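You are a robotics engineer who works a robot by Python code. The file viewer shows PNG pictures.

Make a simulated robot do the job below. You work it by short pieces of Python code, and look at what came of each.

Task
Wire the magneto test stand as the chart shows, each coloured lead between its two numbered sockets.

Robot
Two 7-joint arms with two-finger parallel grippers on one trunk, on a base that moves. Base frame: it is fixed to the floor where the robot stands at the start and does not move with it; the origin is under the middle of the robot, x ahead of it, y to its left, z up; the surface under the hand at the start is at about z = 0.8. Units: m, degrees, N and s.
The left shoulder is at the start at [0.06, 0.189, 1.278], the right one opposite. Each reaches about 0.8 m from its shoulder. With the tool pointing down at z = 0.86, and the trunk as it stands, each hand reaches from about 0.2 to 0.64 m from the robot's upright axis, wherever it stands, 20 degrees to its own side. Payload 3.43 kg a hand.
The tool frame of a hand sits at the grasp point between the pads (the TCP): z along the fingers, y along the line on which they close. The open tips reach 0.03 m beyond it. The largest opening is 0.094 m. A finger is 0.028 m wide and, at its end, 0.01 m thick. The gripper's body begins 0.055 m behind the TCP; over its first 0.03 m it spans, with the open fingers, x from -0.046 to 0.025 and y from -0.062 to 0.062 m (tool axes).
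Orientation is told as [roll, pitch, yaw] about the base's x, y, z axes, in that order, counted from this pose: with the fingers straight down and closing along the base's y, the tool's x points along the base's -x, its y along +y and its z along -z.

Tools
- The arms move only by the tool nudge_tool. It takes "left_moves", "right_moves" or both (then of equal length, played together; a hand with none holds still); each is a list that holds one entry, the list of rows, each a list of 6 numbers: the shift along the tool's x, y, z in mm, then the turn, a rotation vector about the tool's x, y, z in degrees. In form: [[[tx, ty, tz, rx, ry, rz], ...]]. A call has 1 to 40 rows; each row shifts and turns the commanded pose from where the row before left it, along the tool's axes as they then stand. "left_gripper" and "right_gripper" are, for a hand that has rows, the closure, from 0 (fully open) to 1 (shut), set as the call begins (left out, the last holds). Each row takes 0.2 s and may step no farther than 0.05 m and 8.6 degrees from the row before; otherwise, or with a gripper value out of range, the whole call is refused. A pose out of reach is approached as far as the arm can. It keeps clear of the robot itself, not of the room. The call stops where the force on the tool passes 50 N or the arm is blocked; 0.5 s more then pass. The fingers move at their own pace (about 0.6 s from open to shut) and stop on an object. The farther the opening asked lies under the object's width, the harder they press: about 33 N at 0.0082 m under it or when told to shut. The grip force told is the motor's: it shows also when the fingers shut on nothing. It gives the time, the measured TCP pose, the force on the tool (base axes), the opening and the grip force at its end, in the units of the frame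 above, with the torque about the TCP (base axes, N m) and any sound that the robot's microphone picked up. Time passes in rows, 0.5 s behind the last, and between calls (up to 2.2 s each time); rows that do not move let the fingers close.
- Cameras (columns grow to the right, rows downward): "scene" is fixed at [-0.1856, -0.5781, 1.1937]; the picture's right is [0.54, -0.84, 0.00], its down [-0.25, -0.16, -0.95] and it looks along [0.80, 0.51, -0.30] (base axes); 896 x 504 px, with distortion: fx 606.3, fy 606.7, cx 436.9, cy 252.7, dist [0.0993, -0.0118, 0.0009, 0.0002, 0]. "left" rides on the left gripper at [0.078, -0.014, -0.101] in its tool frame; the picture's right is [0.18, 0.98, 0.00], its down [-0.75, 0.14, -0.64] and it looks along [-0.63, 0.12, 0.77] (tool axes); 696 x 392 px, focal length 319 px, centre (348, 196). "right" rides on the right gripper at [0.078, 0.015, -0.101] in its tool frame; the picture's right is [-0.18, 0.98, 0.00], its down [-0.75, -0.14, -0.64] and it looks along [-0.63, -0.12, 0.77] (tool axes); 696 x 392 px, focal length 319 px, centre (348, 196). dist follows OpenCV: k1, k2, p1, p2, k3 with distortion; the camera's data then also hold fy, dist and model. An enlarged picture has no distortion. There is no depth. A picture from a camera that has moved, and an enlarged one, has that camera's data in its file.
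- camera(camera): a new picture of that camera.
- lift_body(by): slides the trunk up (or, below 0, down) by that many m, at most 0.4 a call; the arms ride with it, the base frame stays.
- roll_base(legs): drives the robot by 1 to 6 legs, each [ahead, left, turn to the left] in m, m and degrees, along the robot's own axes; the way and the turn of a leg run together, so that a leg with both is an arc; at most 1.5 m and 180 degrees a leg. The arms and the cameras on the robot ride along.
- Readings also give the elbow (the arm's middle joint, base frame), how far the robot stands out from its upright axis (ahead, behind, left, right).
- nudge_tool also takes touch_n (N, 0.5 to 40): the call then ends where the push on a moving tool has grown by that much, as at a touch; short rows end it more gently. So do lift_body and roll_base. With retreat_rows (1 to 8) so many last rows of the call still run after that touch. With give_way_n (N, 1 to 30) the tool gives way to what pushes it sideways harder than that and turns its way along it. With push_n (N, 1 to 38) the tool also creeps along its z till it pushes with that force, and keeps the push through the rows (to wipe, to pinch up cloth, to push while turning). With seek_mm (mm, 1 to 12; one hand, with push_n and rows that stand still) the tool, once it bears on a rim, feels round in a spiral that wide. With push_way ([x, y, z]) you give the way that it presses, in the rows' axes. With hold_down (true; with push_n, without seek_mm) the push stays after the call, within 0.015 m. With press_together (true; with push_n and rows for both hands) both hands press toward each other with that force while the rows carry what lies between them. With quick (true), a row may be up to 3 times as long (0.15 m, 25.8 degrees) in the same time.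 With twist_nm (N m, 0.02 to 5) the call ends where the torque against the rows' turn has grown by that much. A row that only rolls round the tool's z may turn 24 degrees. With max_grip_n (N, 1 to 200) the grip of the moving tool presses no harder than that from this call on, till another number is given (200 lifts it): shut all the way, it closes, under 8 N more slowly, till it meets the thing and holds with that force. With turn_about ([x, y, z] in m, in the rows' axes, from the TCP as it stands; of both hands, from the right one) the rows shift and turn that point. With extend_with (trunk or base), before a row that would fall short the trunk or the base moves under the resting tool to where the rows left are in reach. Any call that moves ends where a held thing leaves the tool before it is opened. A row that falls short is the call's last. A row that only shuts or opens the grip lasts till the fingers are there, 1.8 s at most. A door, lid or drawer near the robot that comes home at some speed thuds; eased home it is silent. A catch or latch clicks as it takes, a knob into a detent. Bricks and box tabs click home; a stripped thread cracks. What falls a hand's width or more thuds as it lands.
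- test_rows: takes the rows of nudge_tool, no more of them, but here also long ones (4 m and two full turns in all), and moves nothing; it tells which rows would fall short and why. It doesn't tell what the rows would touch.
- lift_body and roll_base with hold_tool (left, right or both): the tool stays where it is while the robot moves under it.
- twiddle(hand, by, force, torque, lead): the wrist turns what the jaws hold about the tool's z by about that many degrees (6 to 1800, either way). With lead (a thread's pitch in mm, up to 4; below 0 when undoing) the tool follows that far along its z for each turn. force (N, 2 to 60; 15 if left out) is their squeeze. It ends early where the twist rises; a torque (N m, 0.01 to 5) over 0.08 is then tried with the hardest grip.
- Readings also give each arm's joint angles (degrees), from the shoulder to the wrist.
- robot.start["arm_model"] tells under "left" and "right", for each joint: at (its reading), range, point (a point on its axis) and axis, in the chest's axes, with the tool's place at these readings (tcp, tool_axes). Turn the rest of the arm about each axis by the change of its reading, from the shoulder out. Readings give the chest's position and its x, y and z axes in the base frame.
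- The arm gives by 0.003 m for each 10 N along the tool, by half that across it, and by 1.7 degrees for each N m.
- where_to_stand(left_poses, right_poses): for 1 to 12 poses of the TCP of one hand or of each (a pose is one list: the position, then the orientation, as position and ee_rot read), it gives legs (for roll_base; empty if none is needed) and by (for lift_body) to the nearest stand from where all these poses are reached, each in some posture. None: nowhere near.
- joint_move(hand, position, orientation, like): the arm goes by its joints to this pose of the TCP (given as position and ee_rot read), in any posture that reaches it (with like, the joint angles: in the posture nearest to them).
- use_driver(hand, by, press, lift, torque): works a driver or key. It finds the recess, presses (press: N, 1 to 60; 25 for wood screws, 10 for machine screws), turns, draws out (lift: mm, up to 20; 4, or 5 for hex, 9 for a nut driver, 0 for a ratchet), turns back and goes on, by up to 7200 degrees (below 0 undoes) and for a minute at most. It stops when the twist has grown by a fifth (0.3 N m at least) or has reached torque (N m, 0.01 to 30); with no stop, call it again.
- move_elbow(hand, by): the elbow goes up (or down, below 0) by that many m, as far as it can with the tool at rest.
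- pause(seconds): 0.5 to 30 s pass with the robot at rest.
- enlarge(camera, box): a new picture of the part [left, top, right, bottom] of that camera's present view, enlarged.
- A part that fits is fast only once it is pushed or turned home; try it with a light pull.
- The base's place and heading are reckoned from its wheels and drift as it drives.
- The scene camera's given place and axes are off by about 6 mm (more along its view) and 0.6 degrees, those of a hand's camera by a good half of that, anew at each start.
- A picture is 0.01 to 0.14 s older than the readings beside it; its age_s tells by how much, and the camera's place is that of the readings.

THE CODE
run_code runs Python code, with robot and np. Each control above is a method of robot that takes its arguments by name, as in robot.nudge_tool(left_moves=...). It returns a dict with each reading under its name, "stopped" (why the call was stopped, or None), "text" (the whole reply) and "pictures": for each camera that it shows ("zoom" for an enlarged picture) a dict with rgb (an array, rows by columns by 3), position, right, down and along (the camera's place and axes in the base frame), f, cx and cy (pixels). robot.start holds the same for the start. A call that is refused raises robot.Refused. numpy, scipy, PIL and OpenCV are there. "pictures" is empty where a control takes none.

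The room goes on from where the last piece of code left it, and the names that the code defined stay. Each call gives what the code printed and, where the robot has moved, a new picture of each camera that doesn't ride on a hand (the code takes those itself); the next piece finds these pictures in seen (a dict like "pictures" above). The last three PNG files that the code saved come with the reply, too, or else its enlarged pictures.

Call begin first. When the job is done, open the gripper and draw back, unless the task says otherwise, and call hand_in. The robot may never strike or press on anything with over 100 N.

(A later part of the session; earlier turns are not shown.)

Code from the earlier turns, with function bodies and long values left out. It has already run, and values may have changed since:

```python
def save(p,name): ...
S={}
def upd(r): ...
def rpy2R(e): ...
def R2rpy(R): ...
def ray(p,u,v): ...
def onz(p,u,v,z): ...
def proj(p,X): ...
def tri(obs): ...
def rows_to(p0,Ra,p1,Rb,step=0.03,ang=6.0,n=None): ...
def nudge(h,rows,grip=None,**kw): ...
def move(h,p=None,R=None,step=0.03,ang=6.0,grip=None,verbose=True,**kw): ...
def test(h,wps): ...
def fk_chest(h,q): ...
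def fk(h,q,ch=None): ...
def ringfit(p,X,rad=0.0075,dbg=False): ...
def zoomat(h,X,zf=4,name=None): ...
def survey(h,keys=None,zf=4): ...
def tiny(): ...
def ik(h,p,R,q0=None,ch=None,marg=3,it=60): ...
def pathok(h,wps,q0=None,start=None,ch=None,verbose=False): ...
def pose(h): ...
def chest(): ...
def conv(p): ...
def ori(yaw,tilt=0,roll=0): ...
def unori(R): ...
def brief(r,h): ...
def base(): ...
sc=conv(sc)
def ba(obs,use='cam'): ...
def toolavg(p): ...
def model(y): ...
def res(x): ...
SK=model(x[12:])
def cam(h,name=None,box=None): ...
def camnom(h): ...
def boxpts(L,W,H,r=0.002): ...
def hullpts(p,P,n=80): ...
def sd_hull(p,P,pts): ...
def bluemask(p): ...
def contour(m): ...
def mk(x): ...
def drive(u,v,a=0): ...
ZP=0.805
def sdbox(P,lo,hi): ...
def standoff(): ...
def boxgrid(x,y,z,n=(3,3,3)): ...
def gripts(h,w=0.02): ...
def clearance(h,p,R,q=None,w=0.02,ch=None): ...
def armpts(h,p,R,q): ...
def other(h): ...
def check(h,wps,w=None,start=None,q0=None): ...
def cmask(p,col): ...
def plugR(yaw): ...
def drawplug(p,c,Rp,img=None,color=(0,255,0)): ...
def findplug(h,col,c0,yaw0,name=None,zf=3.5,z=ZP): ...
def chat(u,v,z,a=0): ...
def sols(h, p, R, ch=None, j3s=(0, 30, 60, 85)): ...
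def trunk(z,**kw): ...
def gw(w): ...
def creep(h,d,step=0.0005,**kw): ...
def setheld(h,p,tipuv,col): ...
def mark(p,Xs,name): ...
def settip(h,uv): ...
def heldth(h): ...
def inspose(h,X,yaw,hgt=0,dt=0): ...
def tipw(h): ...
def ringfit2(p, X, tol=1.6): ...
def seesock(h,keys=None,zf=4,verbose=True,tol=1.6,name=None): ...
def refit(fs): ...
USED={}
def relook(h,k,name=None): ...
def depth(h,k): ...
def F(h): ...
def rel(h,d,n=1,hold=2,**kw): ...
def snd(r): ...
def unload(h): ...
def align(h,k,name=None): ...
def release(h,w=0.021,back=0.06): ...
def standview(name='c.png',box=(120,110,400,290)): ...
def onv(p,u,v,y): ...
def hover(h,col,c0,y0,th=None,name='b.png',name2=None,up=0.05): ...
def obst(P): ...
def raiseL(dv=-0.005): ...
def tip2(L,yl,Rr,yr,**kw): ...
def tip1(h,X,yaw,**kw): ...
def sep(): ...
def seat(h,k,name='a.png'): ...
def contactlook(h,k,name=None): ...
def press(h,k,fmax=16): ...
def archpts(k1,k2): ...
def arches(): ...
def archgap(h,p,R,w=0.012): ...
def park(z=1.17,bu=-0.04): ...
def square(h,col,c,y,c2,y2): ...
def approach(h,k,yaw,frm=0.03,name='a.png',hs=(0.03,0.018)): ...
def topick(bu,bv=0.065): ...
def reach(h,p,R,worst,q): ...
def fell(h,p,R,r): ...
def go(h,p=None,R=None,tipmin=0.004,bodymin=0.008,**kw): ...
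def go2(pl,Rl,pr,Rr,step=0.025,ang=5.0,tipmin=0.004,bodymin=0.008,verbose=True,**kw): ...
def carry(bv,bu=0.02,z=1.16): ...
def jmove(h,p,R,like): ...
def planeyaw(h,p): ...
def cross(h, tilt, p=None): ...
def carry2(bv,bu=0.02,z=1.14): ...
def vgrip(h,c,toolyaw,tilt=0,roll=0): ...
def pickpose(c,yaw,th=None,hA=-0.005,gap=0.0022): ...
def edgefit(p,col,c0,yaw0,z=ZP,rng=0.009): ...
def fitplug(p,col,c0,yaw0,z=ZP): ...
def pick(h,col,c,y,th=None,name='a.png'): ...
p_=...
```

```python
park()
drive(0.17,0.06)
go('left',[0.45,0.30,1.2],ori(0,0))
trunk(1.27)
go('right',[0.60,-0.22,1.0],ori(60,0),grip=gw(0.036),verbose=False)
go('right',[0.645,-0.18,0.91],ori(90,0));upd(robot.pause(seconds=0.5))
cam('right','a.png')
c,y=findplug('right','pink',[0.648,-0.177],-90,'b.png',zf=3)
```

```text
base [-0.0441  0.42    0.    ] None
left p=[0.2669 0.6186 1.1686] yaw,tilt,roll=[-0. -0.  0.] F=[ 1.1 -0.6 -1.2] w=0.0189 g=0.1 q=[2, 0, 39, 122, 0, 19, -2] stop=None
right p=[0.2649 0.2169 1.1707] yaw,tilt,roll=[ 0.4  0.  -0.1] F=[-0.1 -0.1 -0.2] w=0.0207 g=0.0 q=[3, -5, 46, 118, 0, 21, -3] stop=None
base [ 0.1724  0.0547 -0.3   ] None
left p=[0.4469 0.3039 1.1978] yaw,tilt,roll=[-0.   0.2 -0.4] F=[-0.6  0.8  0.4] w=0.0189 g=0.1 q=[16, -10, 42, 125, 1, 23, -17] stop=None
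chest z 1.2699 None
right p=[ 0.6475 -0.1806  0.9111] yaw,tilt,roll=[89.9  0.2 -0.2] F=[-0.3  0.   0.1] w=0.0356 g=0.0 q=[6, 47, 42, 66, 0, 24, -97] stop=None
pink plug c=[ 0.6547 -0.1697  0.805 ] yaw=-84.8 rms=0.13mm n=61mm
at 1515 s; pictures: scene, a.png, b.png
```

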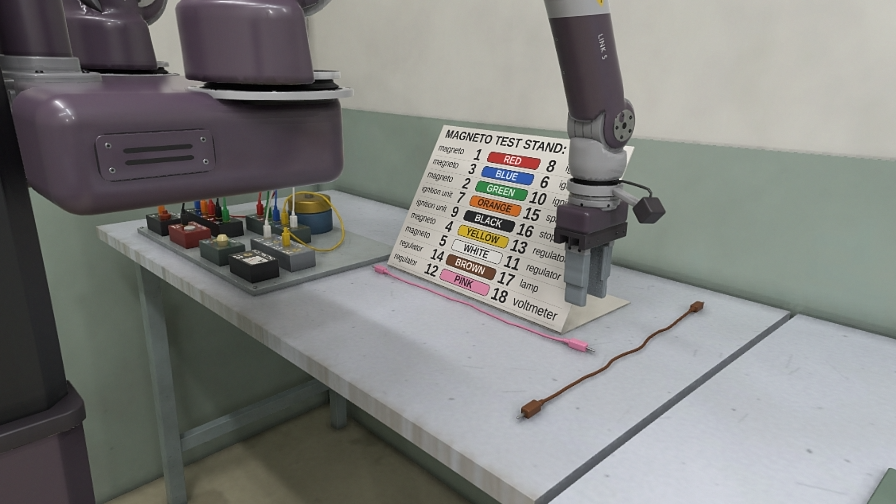

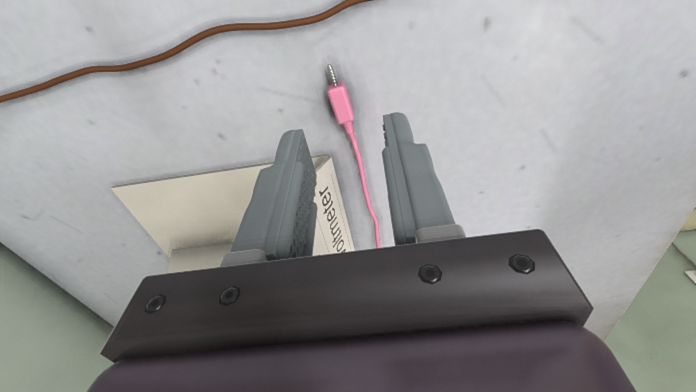

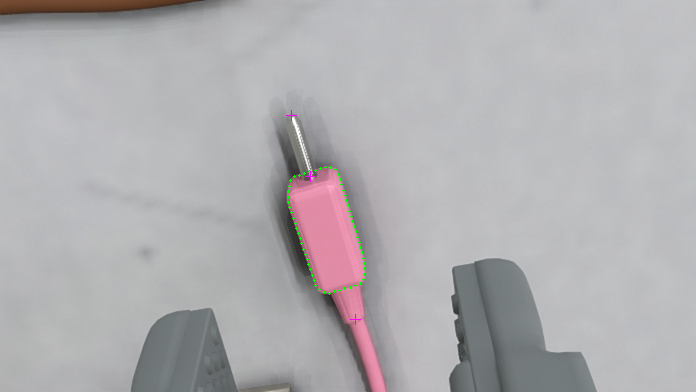

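```python
zg=vgrip('right',c,y+180,12)
go('right',pose('right')[0]+[-0.01,-0.01,0.012],tipmin=-1,step=0.005,verbose=False)
go('right',[0.55,-0.22,0.88],ori(80,12),step=0.01,verbose=False)
go('right',[0.44,-0.24,0.90],ori(65,12),step=0.01,verbose=False)
go('right',[0.45,-0.18,0.86],ori(75,12),step=0.01,verbose=False)
go('right',[0.45,-0.18,zg+0.0005],step=0.003,tipmin=0,touch_n=5)
nudge('right',[[0]*6],grip=gw(0.036));upd(robot.pause(seconds=0.5))
go('right',[0.45,-0.185,0.95],tipmin=0,verbose=False)
go('right',[0.47,-0.24,1.08],ori(0,0))
standview('a.png',(250,200,650,460))
go('left',[0.59,0.15,0.96],ori(-110,0),grip=gw(0.036));upd(robot.pause(seconds=0.5))
cam('left','b.png')
```

```text
right p=[ 0.6544 -0.1756  0.8339] yaw,tilt,roll=[95.  12.1 -0.3] F=[-0.3  0.2  0. ] w=0.0356 g=0.1 q=[11, 65, 39, 50, 24, 30, -127] stop=None
right p=[ 0.6539 -0.1758  0.8339] yaw,tilt,roll=[95.1 12.1 -0.2] F=[-0.6  0.7 -0.2] w=0.0108 g=33.5 q=[11, 65, 39, 50, 23, 30, -127] stop=None
right p=[ 0.4516 -0.18    0.8344] yaw,tilt,roll=[74.6 12.1  0. ] F=[-0.8 -0.  -0.2] w=0.0108 g=32.9 q=[22, 24, 96, 58, 74, 12, -171] stop=None
right p=[ 0.47   -0.2384  1.0797] yaw,tilt,roll=[-0.4  0.1 -0.4] F=[-0.2 -0.5 -0.1] w=0.0363 g=0.1 q=[23, 31, -11, 147, -1, 12, -22] stop=None
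left p=[0.5902 0.1522 0.9599] yaw,tilt,roll=[-109.8   -0.    -0.1] F=[ 0.9 -0.2  0. ] w=0.0359 g=0.0 q=[-14, 33, 42, 85, 0, 19, -96] stop=None
at 1542 s; pictures: scene, a.png, b.png
```

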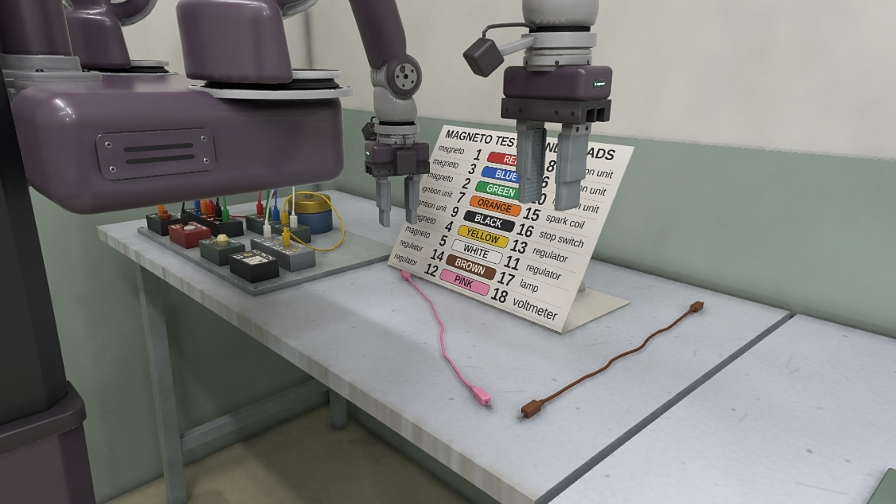

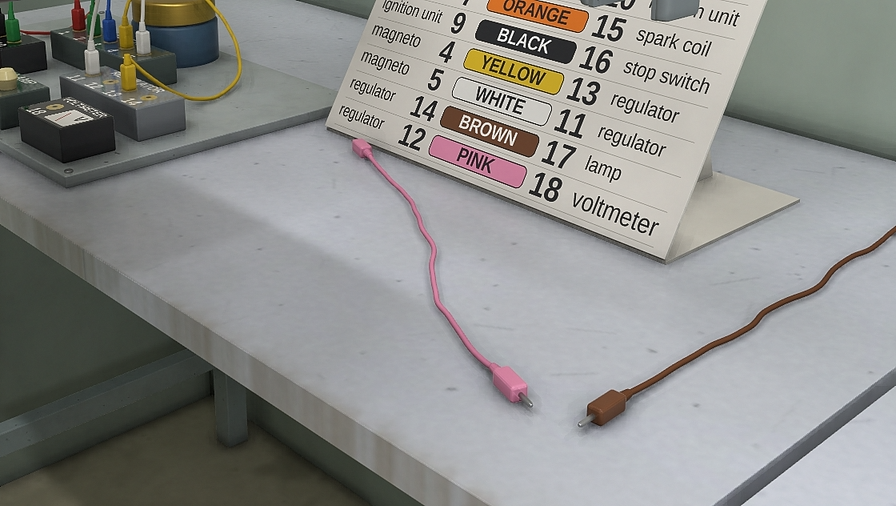

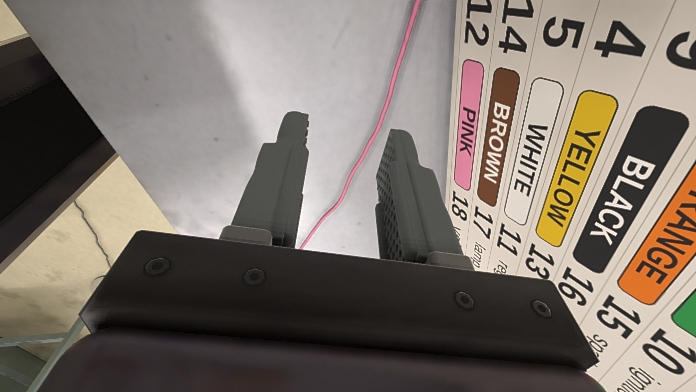

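```python
print(onz(sc,406,275,ZP))
go('left',[0.60,0.22,0.95],ori(-100,0));upd(robot.pause(seconds=0.5))
p=cam('left','a.png')
c,y=findplug('left','pink',onz(sc,406,275,ZP),75,'b.png',zf=2.5)
```

```text
[0.6638 0.235  0.805 ]
left p=[0.6011 0.2203 0.9502] yaw,tilt,roll=[-100.2    0.1   -0.2] F=[-0.3  0.4 -0.4] w=0.0359 g=0.0 q=[-4, 35, 43, 84, 0, 18, -97] stop=None
pink plug c=[0.6563 0.2115 0.805 ] yaw=70.3 rms=0.15mm n=60mm
at 1544 s; pictures: scene, a.png, b.png
```

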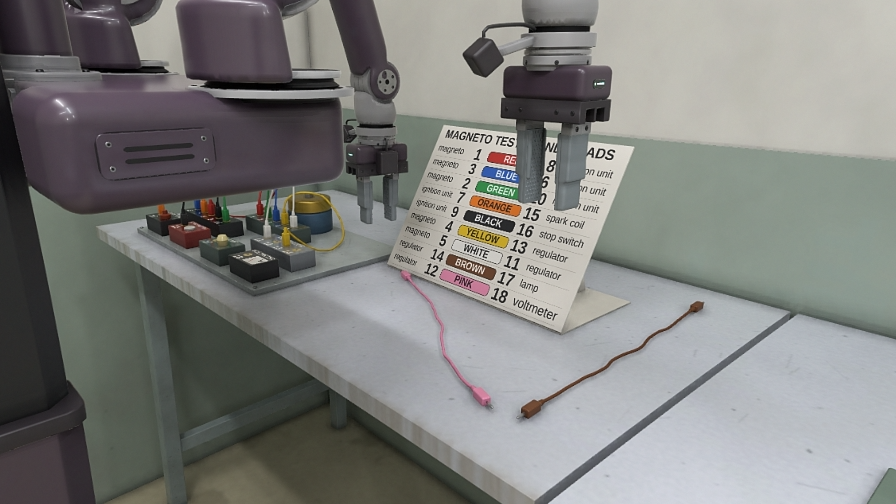

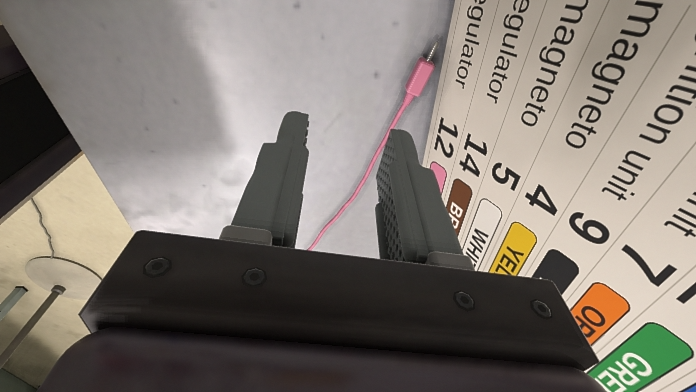

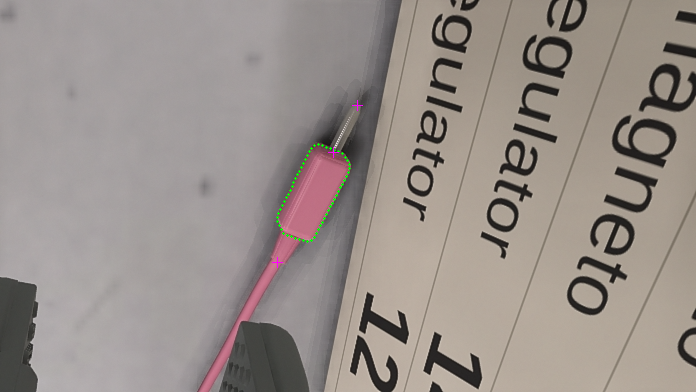

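```python
go('right',[0.45,-0.18,0.92],ori(75,0));upd(robot.pause(seconds=0.5))
cr,yr=findplug('right','pink',[0.45,-0.175],-105,'c.png',zf=3)
zgr=vgrip('right',cr,yr+180)
go('right',[0.44,-0.19,0.87],tipmin=-1,step=0.008,verbose=False)
go('right',[0.36,-0.255,0.87],ori(58,0),step=0.008)
go('left',[0.585,0.12,0.93],ori(-120,0));upd(robot.pause(seconds=0.5))
p=cam('left','a.png')
c,y=findplug('left','pink',[0.60,0.115],58,'b.png',zf=2)
```

```text
right p=[ 0.4493 -0.1779  0.9213] yaw,tilt,roll=[75.3 -0.1  0.1] F=[-1.  -0.9 -1.3] w=0.0363 g=0.0 q=[11, 53, 7, 140, 0, -19, -87] stop=None
pink plug c=[ 0.452  -0.1737  0.805 ] yaw=-108.1 rms=0.13mm n=66mm
right p=[ 0.452  -0.1727  0.8337] yaw,tilt,roll=[71.9  0.2  0. ] F=[ 0.2  0.6 -0.1] w=0.0363 g=0.1 q=[10, 69, 11, 126, 0, -26, -81] stop=None
right p=[ 0.4522 -0.1729  0.8338] yaw,tilt,roll=[72.  -0.2  0.2] F=[ 0.2 -1.3  2.6] w=0.0107 g=33.0 q=[9, 69, 11, 125, 0, -25, -82] stop=None
right p=[ 0.3594 -0.2551  0.8693] yaw,tilt,roll=[57.9 -0.   0.1] F=[ 0.1 -0.2 -0.5] w=0.0107 g=33.1 q=[43, 62, 17, 136, 0, -35, -101] stop=None
left p=[0.5841 0.1189 0.9293] yaw,tilt,roll=[-120.1   -0.3    0.1] F=[ 0.4 -0.1 -0.3] w=0.0359 g=0.1 q=[-19, 39, 34, 90, 0, 17, -100] stop=None
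pink plug c=[0.5975 0.1096 0.805 ] yaw=56.2 rms=0.16mm n=63mm
at 1559 s; pictures: scene, c.png, a.png, b.png
```

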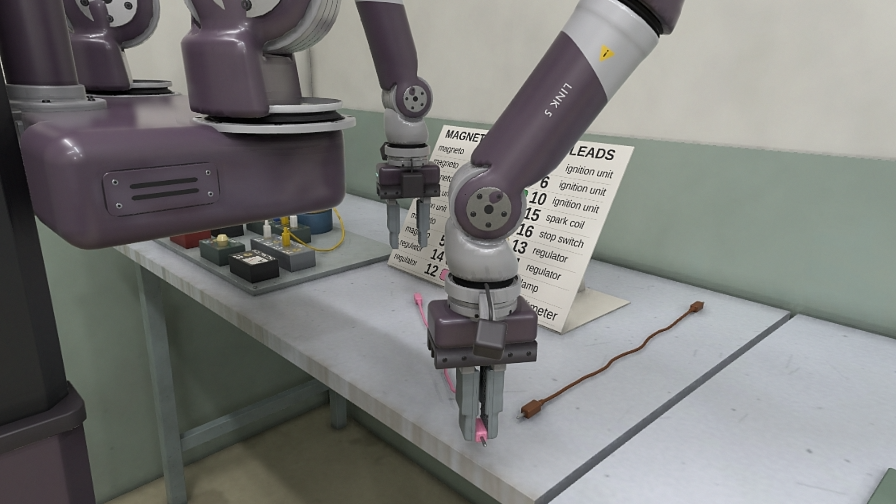

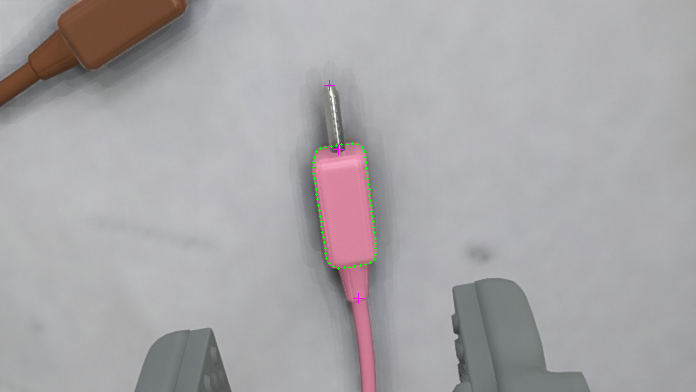

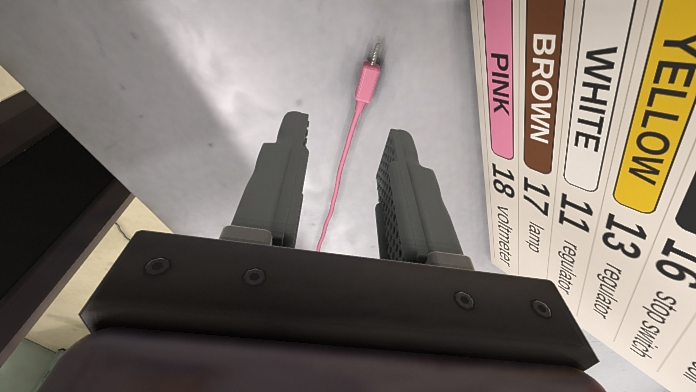

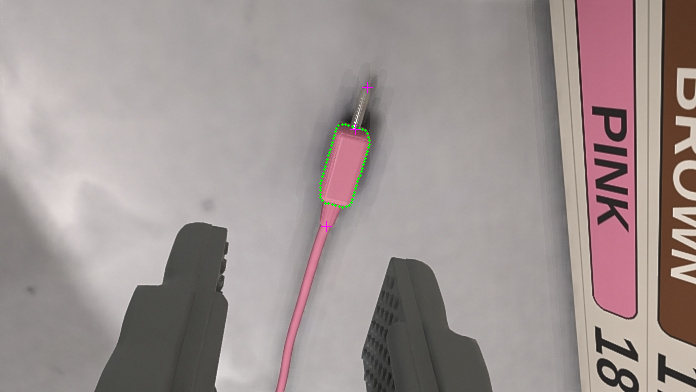

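```python
zgl=vgrip('left',c,y-180)
go('left',pose('left')[0]+[-0.003,-0.005,0.03],tipmin=-1,step=0.01,verbose=False)
go2([0.51,0.262,0.86],ori(-90,0),[0.51,-0.168,0.86],ori(90,0),step=0.012,ang=3)
go2([0.51,0.265,zgl+0.0005],ori(-90,0),[0.51,-0.172,zgr+0.0005],ori(90,0),step=0.003,tipmin=0)
upd(robot.nudge_tool(left_moves=[[[0]*6]],right_moves=[[[0]*6]],left_gripper=gw(0.036),right_gripper=gw(0.036)));upd(robot.pause(seconds=0.5))
go2([0.51,0.265,0.95],ori(-90,0),[0.51,-0.172,0.95],ori(90,0),tipmin=0,verbose=False)
go2([0.50,0.26,1.07],ori(-10,0),[0.48,-0.21,1.07],ori(0,0))
trunk(1.21);drive(0.225,0.06)
c,y=hover('left','pink',[0.51,0.265],90)
```

```text
left p=[0.598  0.1095 0.8331] yaw,tilt,roll=[-123.6   -0.     0.1] F=[0.5 0.2 0.3] w=0.0359 g=0.1 q=[-20, 58, 34, 75, 1, 13, -104] stop=None
left p=[0.5971 0.11   0.8327] yaw,tilt,roll=[-123.6   -0.     0. ] F=[ 0.4 -0.1  0.1] w=0.0107 g=33.7 q=[-20, 58, 34, 75, 0, 14, -104] stop=None
left p=[0.5107 0.2604 0.8586] yaw,tilt,roll=[-90.1  -0.1   0. ] F=[ 0.7 -1.  -0.1] w=0.0107 g=33.2 q=[4, 42, 46, 96, -1, -4, -93] stop=None
right p=[ 0.5085 -0.1664  0.8594] yaw,tilt,roll=[90.2 -0.5 -0.5] F=[-0.3 -0.5 -0.5] w=0.0107 g=33.4 q=[6, 63, 9, 121, 2, -13, -98] stop=None
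left p=[0.5084 0.2634 0.8341] yaw,tilt,roll=[-90.1  -0.1   0. ] F=[-0.1 -0.2 -0.6] w=0.0107 g=33.2 q=[4, 46, 47, 93, -1, -6, -94] stop=None
right p=[ 0.5116 -0.1712  0.8343] yaw,tilt,roll=[90.1  0.1  0.5] F=[ 0.8 -0.6 -0.8] w=0.0107 g=32.9 q=[8, 67, 9, 116, -1, -12, -97] stop=None
left p=[0.4996 0.2601 1.0698] yaw,tilt,roll=[-10.2  -0.2   0. ] F=[-0.9  0.6  0.3] w=0.0359 g=0.0 q=[4, 10, 28, 124, 0, 18, -14] stop=None
right p=[ 0.4787 -0.2102  1.0702] yaw,tilt,roll=[-0.2  0.3 -0.1] F=[-0.1  0.9 -0.5] w=0.0359 g=0.1 q=[17, 27, -1, 143, 0, 11, -17] stop=None
chest z 1.2123 None
base [0.2319 0.0589 0.2   ] None
left p=[0.5077 0.2452 0.8789] yaw,tilt,roll=[-90.1 -53.9  -0. ] F=[0.  0.3 0. ] w=0.0359 g=0.1 q=[-38, 49, 44, 95, -58, 49, 8] stop=None
pink plug c=[0.5078 0.265  0.805 ] yaw=90.9 rms=0.14mm n=65mm
at 1586 s; pictures: scene, b.png
```

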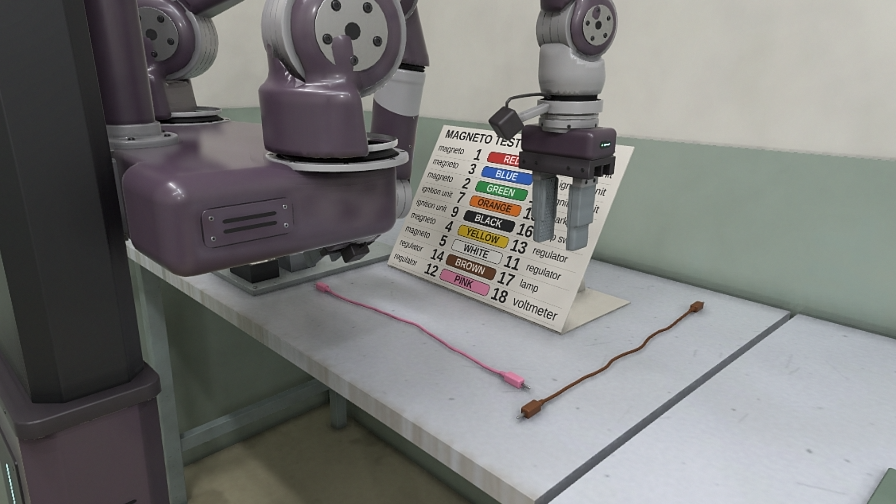

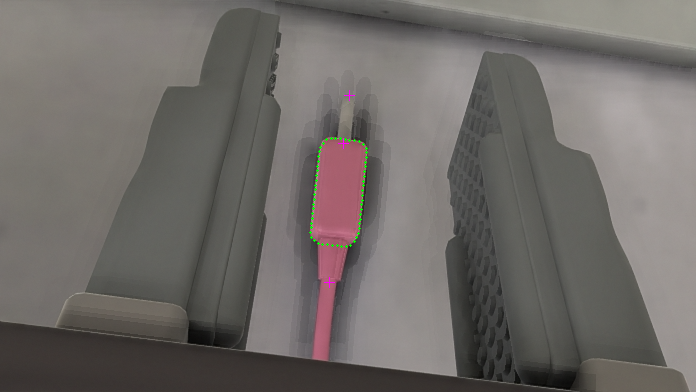

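```python
g0=pick('left','pink',c,y)
p_,R_=pose('left');go('left',p_+[0,-0.003,0.04],tipmin=-1,step=0.012,verbose=False)
go('left',[0.53,p_[1]-0.005,0.92],ori(-75,-4))
c,y=hover('right','pink',[0.512,-0.17],-90)
```

```text
pink plug c=[0.5087 0.2657 0.805 ] yaw=90.8 rms=0.11mm n=65mm
left p=[0.5095 0.2445 0.8293] yaw,tilt,roll=[-88.5 -53.9  -0.1] F=[ 1.1 -0.3  2.1] w=0.0359 g=0.0 q=[-37, 59, 43, 86, -57, 49, 9] stop=stopped in row 13 (left hand): the force on the tool changed by as much as was asked; the commanded pose now lies on the row's line, as far along as the tool got
corner z 0.8003123585924024
left p=[0.5079 0.2439 0.83  ] yaw,tilt,roll=[-88.7 -53.7  -0.2] F=[-0.8 -0.  -0.2] w=0.0109 g=33.0 q=[-37, 59, 43, 86, -57, 49, 9] stop=None
tip [ 8.9769  0.     54.3141] uv [350.3083  90.9535]
left p=[0.5307 0.2386 0.9204] yaw,tilt,roll=[-75.4  -4.2   0.2] F=[ 0.2 -0.  -0.1] w=0.0108 g=33.2 q=[-6, 18, 47, 114, -74, 4, 4] stop=None
right p=[ 0.5136 -0.1483  0.8803] yaw,tilt,roll=[ 89.9 -53.8   0.1] F=[ 0.2  0.1 -1.1] w=0.0359 g=0.0 q=[-34, 59, 20, 114, -67, 47, 16] stop=None
pink plug c=[ 0.513  -0.1696  0.805 ] yaw=-95.6 rms=0.13mm n=65mm
at 1602 s; pictures: scene, a.png, b.png
```

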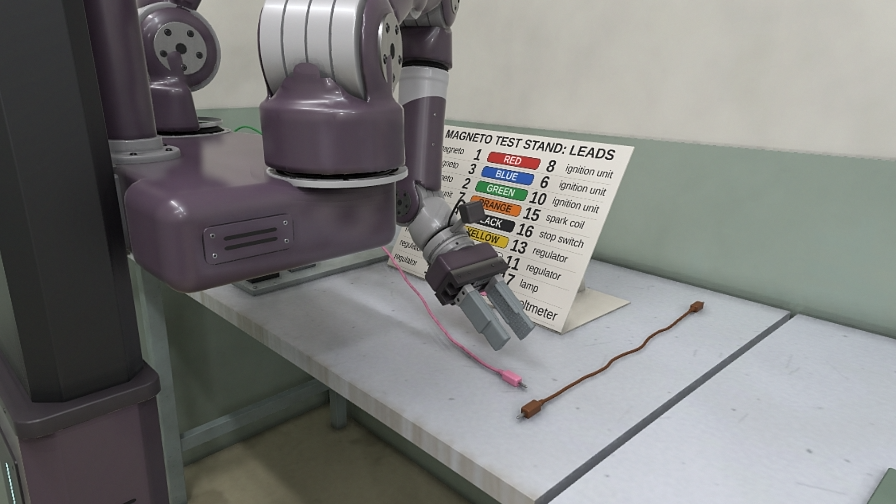

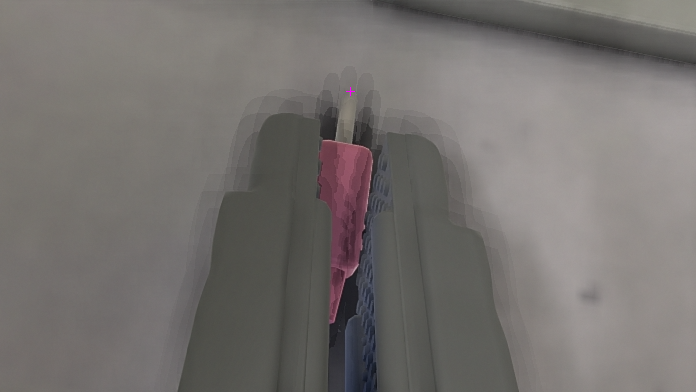

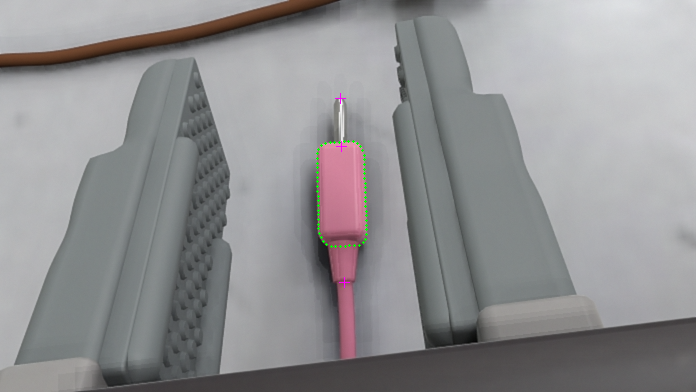

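```python
settip('left',(349,91))
print(c,y)
g0=pick('right','pink',c,y)
print(g0)
print(pose('left'),pose('right'),base())
```

```text
[ 8.939  -0.2728 54.2623]
[ 0.513  -0.1696  0.805 ] -95.6173719839879
pink plug c=[ 0.5123 -0.1698  0.805 ] yaw=-95.8 rms=0.09mm n=65mm
right p=[ 0.5133 -0.1476  0.8301] yaw,tilt,roll=[ 84.1 -54.3  -0.1] F=[ 0.2 -0.5  2.9] w=0.0358 g=0.0 q=[-32, 70, 19, 104, -62, 47, 14] stop=stopped in row 12 (right hand): the force on the tool changed by as much as was asked; the commanded pose now lies on the row's line, as far along as the tool got
corner z 0.8012246209463469
right p=[ 0.5142 -0.149   0.8308] yaw,tilt,roll=[ 83.9 -53.9  -0.1] F=[-0.4  0.1  0.4] w=0.0108 g=32.7 q=[-31, 69, 20, 105, -62, 47, 15] stop=None
tip [ 7.9606  0.     53.8346] uv [339.202   99.5411]
{'position': array([ 0.503 , -0.1111,  0.9555]), 'right': array([-0.966 ,  0.2093, -0.1518]), 'down': array([ 0.2403,  0.9435, -0.2282]), 'along': array([ 0.0955, -0.2569, -0.9617]), 'f': 781.4, 'cx': 348.0, 'cy': 308.7, 'age_s': 0.02, 'rgb': array([[[198, 199, 201],
        [196, 198, 199],
        [197, 199, 200],
        ...,
        [220, 221, 224],
        [220, 221, 224],
        [220, 220, 224]],

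       [[198, 198, 201],
        [196, 197, 199],
        [195, 198, 199],
        ...,
        [221, 222, 225],
        [221, 222, 225],
        [220, 220, 224]],

       [[198, 199, 202],
        [196, 198, 200],
        [196, 198, 200],
        ...,
        [220, 221, 225],
        [220, 222, 225],
        [220, 221, 224]],

       ...,

       [[181, 183, 184],
        [181, 182, 183],
        [181, 181, 183],
        ...,
        [166, 165, 169],
        [165, 165, 169],
        [165, 164, 168]],

       [[182, 183, 185],
        [181, 182, 184],
        [181, 181, 183],
        ...,
        [164, 163, 167],
        [165, 165, 169],
        [164, 164, 168]],

       [[182, 182, 185],
        [182, 181, 185],
        [183, 184, 186],
        ...,
        [164, 164, 168],
        [164, 164, 168],
        [164, 165, 169]]], shape=(392, 696, 3), dtype=uint8), 'hand': 'right', 'pose': (array([ 0.5142, -0.149 ,  0.8308]), array([[-0.0647, -0.9943, -0.0852],
       [-0.5856,  0.1069, -0.8035],
       [ 0.808 , -0.0021, -0.5892]])), 'given': {'position': array([ 0.5048, -0.1119,  0.9515]), 'right': array([-0.966 ,  0.2093, -0.1515]), 'down': array([ 0.2405,  0.943 , -0.2303]), 'along': array([ 0.0946, -0.259 , -0.9612])}, 'tool': (array([ 0.515 , -0.1488,  0.8303]), array([[-0.0639, -0.9944, -0.0838],
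       [-0.5857,  0.1053, -0.8037],
       [ 0.808 , -0.0023, -0.5892]])), 'id': 458}
(array([0.53  , 0.2398, 0.9208]), array([[-0.2514,  0.9678, -0.0151],
       [ 0.9651,  0.2518,  0.0718],
       [ 0.0732,  0.0035, -0.9973]])) (array([ 0.5142, -0.149 ,  0.8308]), array([[-0.0647, -0.9943, -0.0852],
       [-0.5856,  0.1069, -0.8035],
       [ 0.808 , -0.0021, -0.5892]])) [0.2317 0.0588 0.2   ]
at 1609 s; pictures: scene, a.png
```

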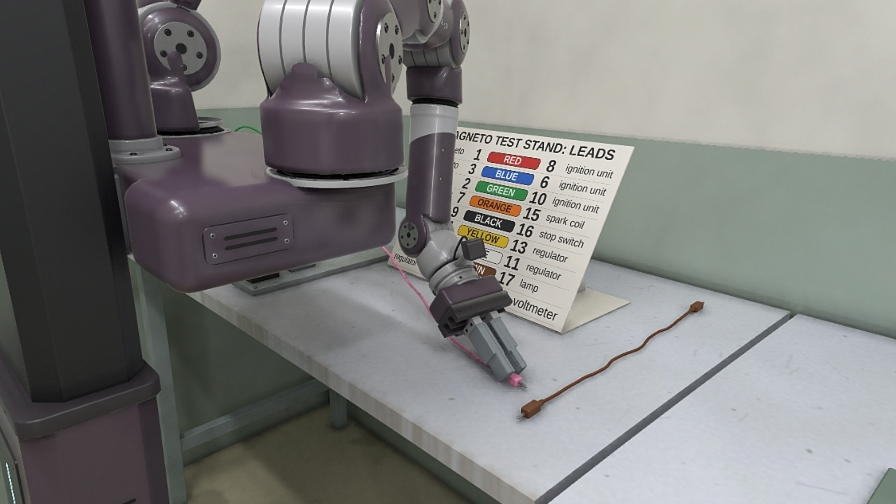

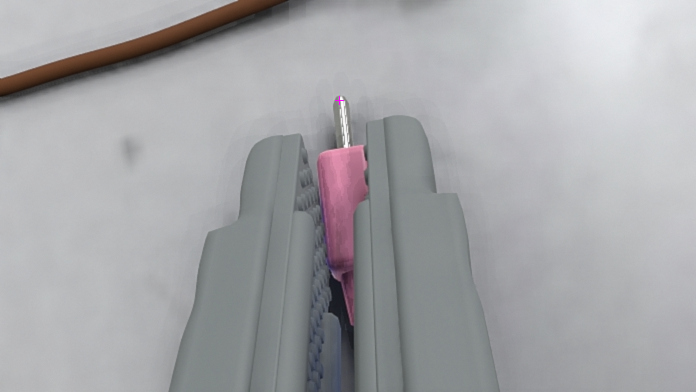

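```python
settip('right',(340,96))
import inspect
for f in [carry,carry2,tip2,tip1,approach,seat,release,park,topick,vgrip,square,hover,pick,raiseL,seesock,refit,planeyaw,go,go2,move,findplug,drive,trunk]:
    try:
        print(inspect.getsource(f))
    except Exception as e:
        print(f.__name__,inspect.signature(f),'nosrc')
print(SK,USED)
```

```text
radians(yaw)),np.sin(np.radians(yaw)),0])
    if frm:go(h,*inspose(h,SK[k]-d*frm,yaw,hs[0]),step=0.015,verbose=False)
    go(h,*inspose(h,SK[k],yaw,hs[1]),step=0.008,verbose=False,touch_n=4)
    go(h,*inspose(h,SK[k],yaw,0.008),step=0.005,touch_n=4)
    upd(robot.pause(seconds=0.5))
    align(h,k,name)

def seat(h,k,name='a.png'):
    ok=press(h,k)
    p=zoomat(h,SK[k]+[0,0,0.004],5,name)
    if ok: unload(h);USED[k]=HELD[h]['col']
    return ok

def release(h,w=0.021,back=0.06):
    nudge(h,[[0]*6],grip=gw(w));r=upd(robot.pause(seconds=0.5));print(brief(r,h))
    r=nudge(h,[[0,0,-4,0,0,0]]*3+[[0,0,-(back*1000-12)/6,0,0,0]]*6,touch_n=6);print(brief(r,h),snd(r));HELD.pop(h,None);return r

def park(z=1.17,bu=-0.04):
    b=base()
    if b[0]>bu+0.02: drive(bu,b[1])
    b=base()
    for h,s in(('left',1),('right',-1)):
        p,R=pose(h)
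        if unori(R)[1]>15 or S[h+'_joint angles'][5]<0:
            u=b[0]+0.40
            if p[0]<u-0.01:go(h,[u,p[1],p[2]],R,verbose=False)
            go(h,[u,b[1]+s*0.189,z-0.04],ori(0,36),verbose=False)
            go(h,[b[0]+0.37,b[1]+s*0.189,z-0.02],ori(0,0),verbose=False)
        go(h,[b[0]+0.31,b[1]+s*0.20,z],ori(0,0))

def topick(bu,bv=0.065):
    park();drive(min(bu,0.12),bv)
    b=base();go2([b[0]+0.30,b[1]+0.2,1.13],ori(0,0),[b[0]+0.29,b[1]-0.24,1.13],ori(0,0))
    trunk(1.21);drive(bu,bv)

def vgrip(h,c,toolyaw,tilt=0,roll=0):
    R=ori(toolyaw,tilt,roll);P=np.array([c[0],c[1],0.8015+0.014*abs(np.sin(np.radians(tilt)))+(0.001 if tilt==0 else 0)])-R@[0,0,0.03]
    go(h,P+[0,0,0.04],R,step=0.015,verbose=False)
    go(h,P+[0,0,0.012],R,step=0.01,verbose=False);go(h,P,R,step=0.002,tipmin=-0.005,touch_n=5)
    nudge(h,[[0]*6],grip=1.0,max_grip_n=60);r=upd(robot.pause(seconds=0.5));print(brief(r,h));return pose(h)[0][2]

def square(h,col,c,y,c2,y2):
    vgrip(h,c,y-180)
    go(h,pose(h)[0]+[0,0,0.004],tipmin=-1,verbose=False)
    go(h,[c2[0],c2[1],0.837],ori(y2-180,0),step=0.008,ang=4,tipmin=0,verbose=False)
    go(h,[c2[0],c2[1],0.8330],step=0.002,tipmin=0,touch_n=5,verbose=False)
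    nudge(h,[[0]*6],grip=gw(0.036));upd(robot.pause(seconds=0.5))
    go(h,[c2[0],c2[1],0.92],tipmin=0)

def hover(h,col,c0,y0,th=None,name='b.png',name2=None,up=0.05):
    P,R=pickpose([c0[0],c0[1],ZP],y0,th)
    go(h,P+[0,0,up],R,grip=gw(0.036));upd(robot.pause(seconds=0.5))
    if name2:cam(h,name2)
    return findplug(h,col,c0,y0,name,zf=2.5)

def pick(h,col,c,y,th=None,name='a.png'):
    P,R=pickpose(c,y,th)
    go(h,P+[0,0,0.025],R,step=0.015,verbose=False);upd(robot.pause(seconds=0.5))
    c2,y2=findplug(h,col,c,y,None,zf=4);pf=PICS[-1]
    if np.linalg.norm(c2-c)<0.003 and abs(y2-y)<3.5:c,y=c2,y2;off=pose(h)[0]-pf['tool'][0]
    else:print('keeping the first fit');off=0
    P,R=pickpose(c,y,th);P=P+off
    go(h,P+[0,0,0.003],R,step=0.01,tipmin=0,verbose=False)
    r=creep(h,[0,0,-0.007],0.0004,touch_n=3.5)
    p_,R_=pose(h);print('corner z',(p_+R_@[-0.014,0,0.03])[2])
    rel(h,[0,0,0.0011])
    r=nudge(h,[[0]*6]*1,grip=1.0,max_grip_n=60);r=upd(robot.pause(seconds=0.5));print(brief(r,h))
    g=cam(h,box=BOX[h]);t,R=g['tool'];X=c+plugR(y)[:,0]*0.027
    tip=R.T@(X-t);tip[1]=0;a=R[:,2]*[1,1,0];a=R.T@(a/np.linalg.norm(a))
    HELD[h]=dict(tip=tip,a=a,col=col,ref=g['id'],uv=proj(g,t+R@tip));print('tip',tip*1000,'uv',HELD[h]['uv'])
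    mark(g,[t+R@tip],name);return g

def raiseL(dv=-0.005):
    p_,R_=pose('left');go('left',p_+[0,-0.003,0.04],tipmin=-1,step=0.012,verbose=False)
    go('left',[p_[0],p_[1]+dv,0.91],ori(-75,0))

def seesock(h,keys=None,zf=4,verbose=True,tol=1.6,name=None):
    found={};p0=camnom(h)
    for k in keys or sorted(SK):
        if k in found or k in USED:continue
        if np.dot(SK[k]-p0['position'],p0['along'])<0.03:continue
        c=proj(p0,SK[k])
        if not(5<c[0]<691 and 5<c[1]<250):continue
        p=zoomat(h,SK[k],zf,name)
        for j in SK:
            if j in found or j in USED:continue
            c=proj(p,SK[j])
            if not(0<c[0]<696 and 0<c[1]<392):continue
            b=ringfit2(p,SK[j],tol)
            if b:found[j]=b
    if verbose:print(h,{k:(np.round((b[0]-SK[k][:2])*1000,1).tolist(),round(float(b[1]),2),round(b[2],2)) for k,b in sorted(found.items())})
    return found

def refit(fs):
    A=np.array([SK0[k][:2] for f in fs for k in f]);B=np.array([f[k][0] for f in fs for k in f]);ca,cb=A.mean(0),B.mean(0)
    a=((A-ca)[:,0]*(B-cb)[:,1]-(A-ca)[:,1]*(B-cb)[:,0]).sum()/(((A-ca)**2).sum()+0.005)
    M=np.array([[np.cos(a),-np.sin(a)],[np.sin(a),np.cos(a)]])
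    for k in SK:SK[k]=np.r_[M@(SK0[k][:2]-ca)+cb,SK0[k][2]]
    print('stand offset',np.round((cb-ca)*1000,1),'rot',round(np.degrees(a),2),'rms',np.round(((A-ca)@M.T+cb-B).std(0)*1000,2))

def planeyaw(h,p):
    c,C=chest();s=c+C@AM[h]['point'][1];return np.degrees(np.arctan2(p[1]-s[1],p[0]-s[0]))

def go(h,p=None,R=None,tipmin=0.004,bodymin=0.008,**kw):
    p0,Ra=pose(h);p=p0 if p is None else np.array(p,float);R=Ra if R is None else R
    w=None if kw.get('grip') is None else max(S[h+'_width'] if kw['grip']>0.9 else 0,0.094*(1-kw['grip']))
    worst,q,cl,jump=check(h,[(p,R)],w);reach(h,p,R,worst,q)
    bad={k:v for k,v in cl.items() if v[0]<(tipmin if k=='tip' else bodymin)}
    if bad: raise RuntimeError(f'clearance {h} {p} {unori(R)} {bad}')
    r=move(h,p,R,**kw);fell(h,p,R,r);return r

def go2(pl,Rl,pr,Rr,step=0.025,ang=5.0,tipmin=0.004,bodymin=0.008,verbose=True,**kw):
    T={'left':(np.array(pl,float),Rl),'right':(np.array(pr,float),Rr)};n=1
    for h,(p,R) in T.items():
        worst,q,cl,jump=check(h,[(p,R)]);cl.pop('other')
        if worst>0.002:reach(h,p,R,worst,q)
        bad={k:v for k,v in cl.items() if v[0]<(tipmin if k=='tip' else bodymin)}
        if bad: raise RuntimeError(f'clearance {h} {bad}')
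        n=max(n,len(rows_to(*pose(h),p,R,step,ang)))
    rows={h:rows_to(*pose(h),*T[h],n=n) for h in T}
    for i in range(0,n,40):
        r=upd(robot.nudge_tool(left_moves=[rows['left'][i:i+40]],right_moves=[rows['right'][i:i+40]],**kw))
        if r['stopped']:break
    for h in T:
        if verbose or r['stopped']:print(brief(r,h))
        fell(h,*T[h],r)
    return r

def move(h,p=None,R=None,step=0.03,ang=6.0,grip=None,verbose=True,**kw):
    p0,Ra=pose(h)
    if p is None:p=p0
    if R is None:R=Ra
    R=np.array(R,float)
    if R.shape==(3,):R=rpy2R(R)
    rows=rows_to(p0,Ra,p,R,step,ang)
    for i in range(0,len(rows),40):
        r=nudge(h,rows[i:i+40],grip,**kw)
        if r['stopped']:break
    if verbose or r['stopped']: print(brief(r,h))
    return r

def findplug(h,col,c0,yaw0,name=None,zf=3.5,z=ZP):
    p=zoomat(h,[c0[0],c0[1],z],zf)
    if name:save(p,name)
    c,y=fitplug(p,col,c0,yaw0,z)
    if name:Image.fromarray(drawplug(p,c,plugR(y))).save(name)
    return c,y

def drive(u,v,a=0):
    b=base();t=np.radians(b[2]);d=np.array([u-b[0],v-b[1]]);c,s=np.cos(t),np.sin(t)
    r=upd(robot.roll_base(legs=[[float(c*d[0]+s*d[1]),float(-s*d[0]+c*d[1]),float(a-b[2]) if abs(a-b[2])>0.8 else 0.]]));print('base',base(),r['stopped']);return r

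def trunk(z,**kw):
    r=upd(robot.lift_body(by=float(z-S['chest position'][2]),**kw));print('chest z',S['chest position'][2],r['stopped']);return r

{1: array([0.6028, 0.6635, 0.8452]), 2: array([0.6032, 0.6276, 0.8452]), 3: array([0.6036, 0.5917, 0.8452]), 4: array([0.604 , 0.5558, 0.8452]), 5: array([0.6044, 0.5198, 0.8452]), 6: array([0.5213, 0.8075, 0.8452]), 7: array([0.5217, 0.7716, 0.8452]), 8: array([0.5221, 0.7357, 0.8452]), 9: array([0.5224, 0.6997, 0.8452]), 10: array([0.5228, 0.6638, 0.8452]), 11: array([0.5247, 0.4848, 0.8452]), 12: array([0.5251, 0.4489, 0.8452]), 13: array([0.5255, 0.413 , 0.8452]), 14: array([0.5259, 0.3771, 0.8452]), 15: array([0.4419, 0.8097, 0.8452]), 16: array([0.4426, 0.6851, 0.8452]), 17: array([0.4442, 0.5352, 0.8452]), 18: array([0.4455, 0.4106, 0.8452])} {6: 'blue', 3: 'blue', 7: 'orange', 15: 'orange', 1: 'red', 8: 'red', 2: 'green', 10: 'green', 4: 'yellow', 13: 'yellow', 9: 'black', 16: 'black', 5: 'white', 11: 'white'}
at 1609 s; pictures: none, as the robot has not moved
```

```python
try:
    carry(0.38,bu=0.02)
except Exception as e:
    print('ERR',e)
print(S['left_joint angles'],S['right_joint angles'],base());sep()
```

```text
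base [ 0.021   0.0599 -0.1   ] None
chest z 1.3573 None
left p=[0.4416 0.1805 1.0529] yaw,tilt,roll=[-9.7 36.6  0.1] F=[-0.2 -0.1  0. ] w=0.0108 g=32.7 q=[-11, 51, 12, 132, 1, -52, 0] stop=None
right p=[ 0.4412 -0.0616  1.0507] yaw,tilt,roll=[10.5 35.8  0.2] F=[ 0.1  0.9 -0.9] w=0.0108 g=32.9 q=[-11, 48, 17, 128, 0, -49, 0] stop=None
left p=[0.4402 0.1825 1.1592] yaw,tilt,roll=[-10.1  35.7  -0.2] F=[ 1.   0.1 -0.5] w=0.0108 g=33.7 q=[-10, 29, 8, 141, 0, -33, 0] stop=None
right p=[ 0.4398 -0.0616  1.161 ] yaw,tilt,roll=[11.  35.8 -0.1] F=[0.6 0.2 0.2] w=0.0108 g=32.9 q=[-11, 27, 10, 140, 0, -33, 0] stop=None
base [0.0184 0.3822 0.2   ] None
[-10.2, 28.8, 7.6, 140.9, -0.3, -33.1, 0.3] [-10.7, 27.1, 9.7, 140.2, -0.1, -33.0, -0.2] [0.0184 0.3822 0.2   ]
hand gap 0.123 tips [0.46  0.501 1.109] [0.461 0.267 1.112]
at 1631 s; pictures: scene
```

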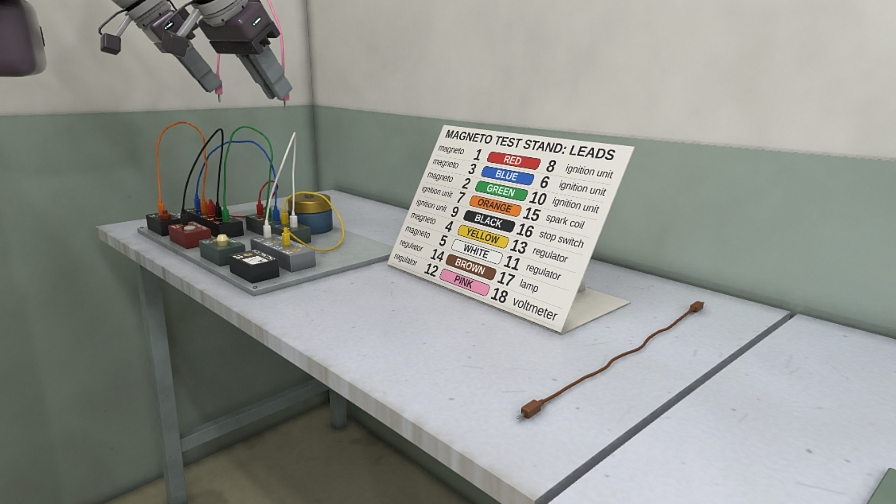

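```python
tip2([0.45,0.445,0.07],0,[0.45,0.26,0.07],5);upd(robot.pause(seconds=0.5));sep()
refit([seesock('left',[12,14,18]),seesock('right',[12,14])])
cam('left','a.png');cam('right','b.png');standview('c.png',(130,60,430,300))
```

```text
left p=[0.4275 0.4448 0.9649] yaw,tilt,roll=[-0.2 36.5  0.1] F=[-0.1  0.7  0. ] w=0.0108 g=33.0 q=[-29, 66, 19, 112, 21, -52, 10] stop=None
right p=[0.4262 0.2568 0.9629] yaw,tilt,roll=[ 4.8 36.3  0.2] F=[-0.2  0.1  0.5] w=0.0108 g=32.7 q=[-13, 65, 24, 114, 6, -58, 4] stop=None
hand gap 0.053 tips [0.453 0.445 0.916] [0.451 0.259 0.914]
left {12: ([-2.5, 0.2], 8.1, 1.0), 14: ([-2.2, 0.3], 8.04, 1.0)}
right {12: ([-1.2, 0.3], 8.0, 1.0), 14: ([-0.8, 0.4], 8.0, 1.0)}
stand offset [-5.5  1.2] rot 0.58 rms [0.75 0.07]
at 1635 s; pictures: scene, a.png, b.png, c.png
```

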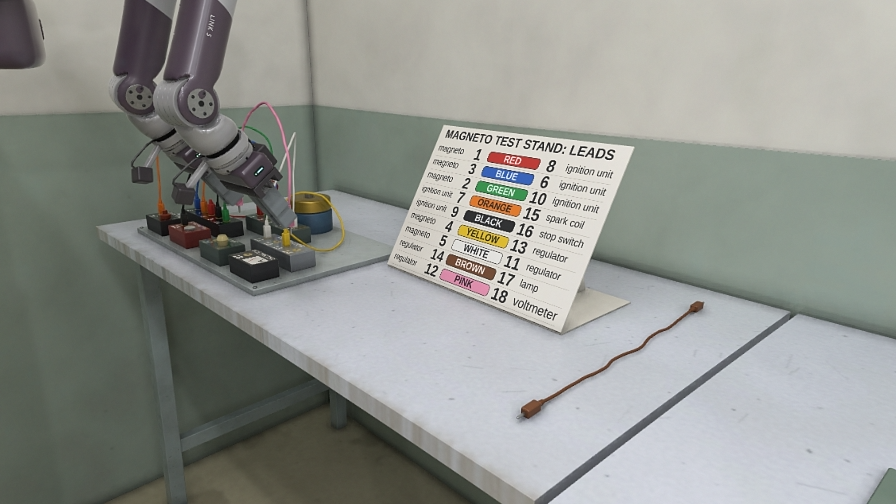

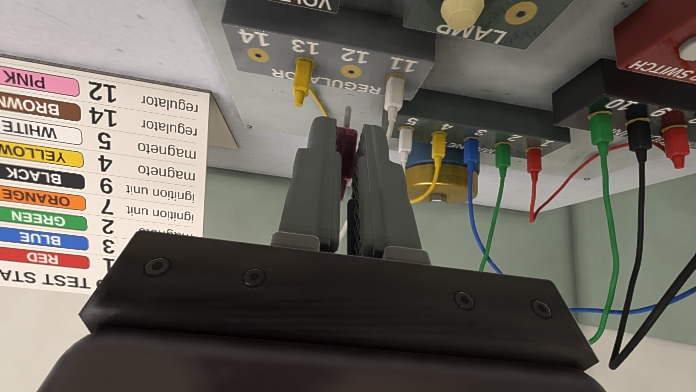

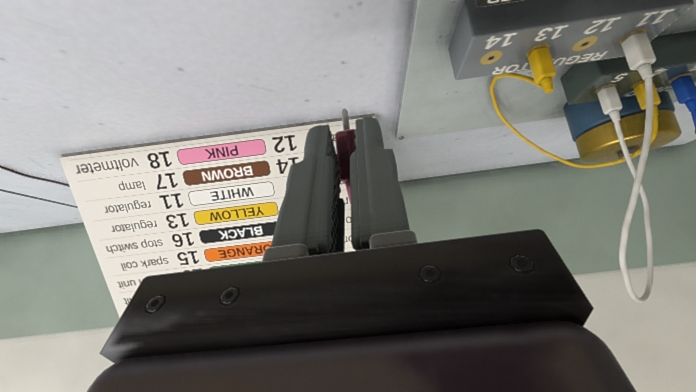

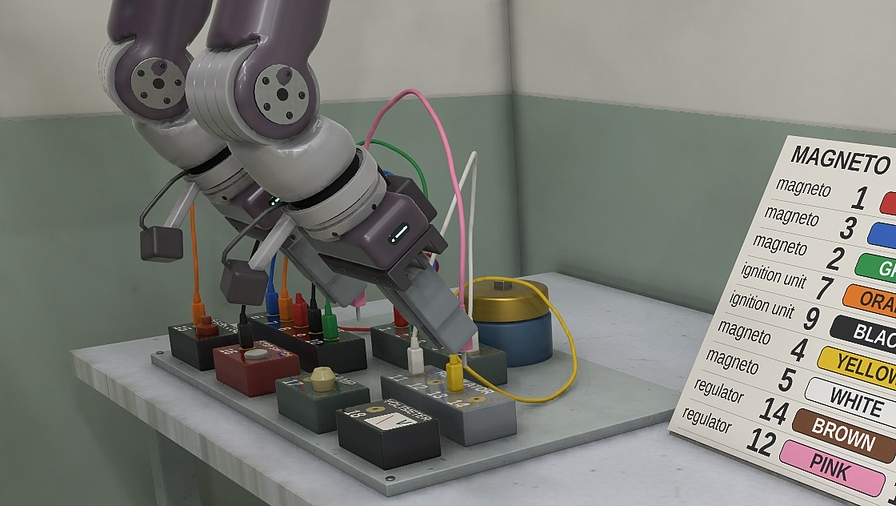

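```python
approach('left',12,0,frm=0.035,hs=(0.035,0.018));sep();standview('c.png',(130,60,430,300))
```

```text
left p=[0.4972 0.4504 0.9013] yaw,tilt,roll=[ 0.4 36.7  0. ] F=[-0.1  0.6 -1.1] w=0.0108 g=32.8 q=[-22, 80, 13, 93, 20, -42, 3] stop=None
left 12 socket-tip mm [ 0.76  0.22 -7.44] ring r 8.06 1.0 vs map [-0.89  0.37]
left 12 socket-tip mm [ 0.18  0.09 -4.29] ring r 8.1 0.9583333333333334 vs map [-0.38  0.12]
hand gap 0.079 tips [0.524 0.449 0.849] [0.452 0.26  0.914]
at 1642 s; pictures: scene, a.png, c.png
```

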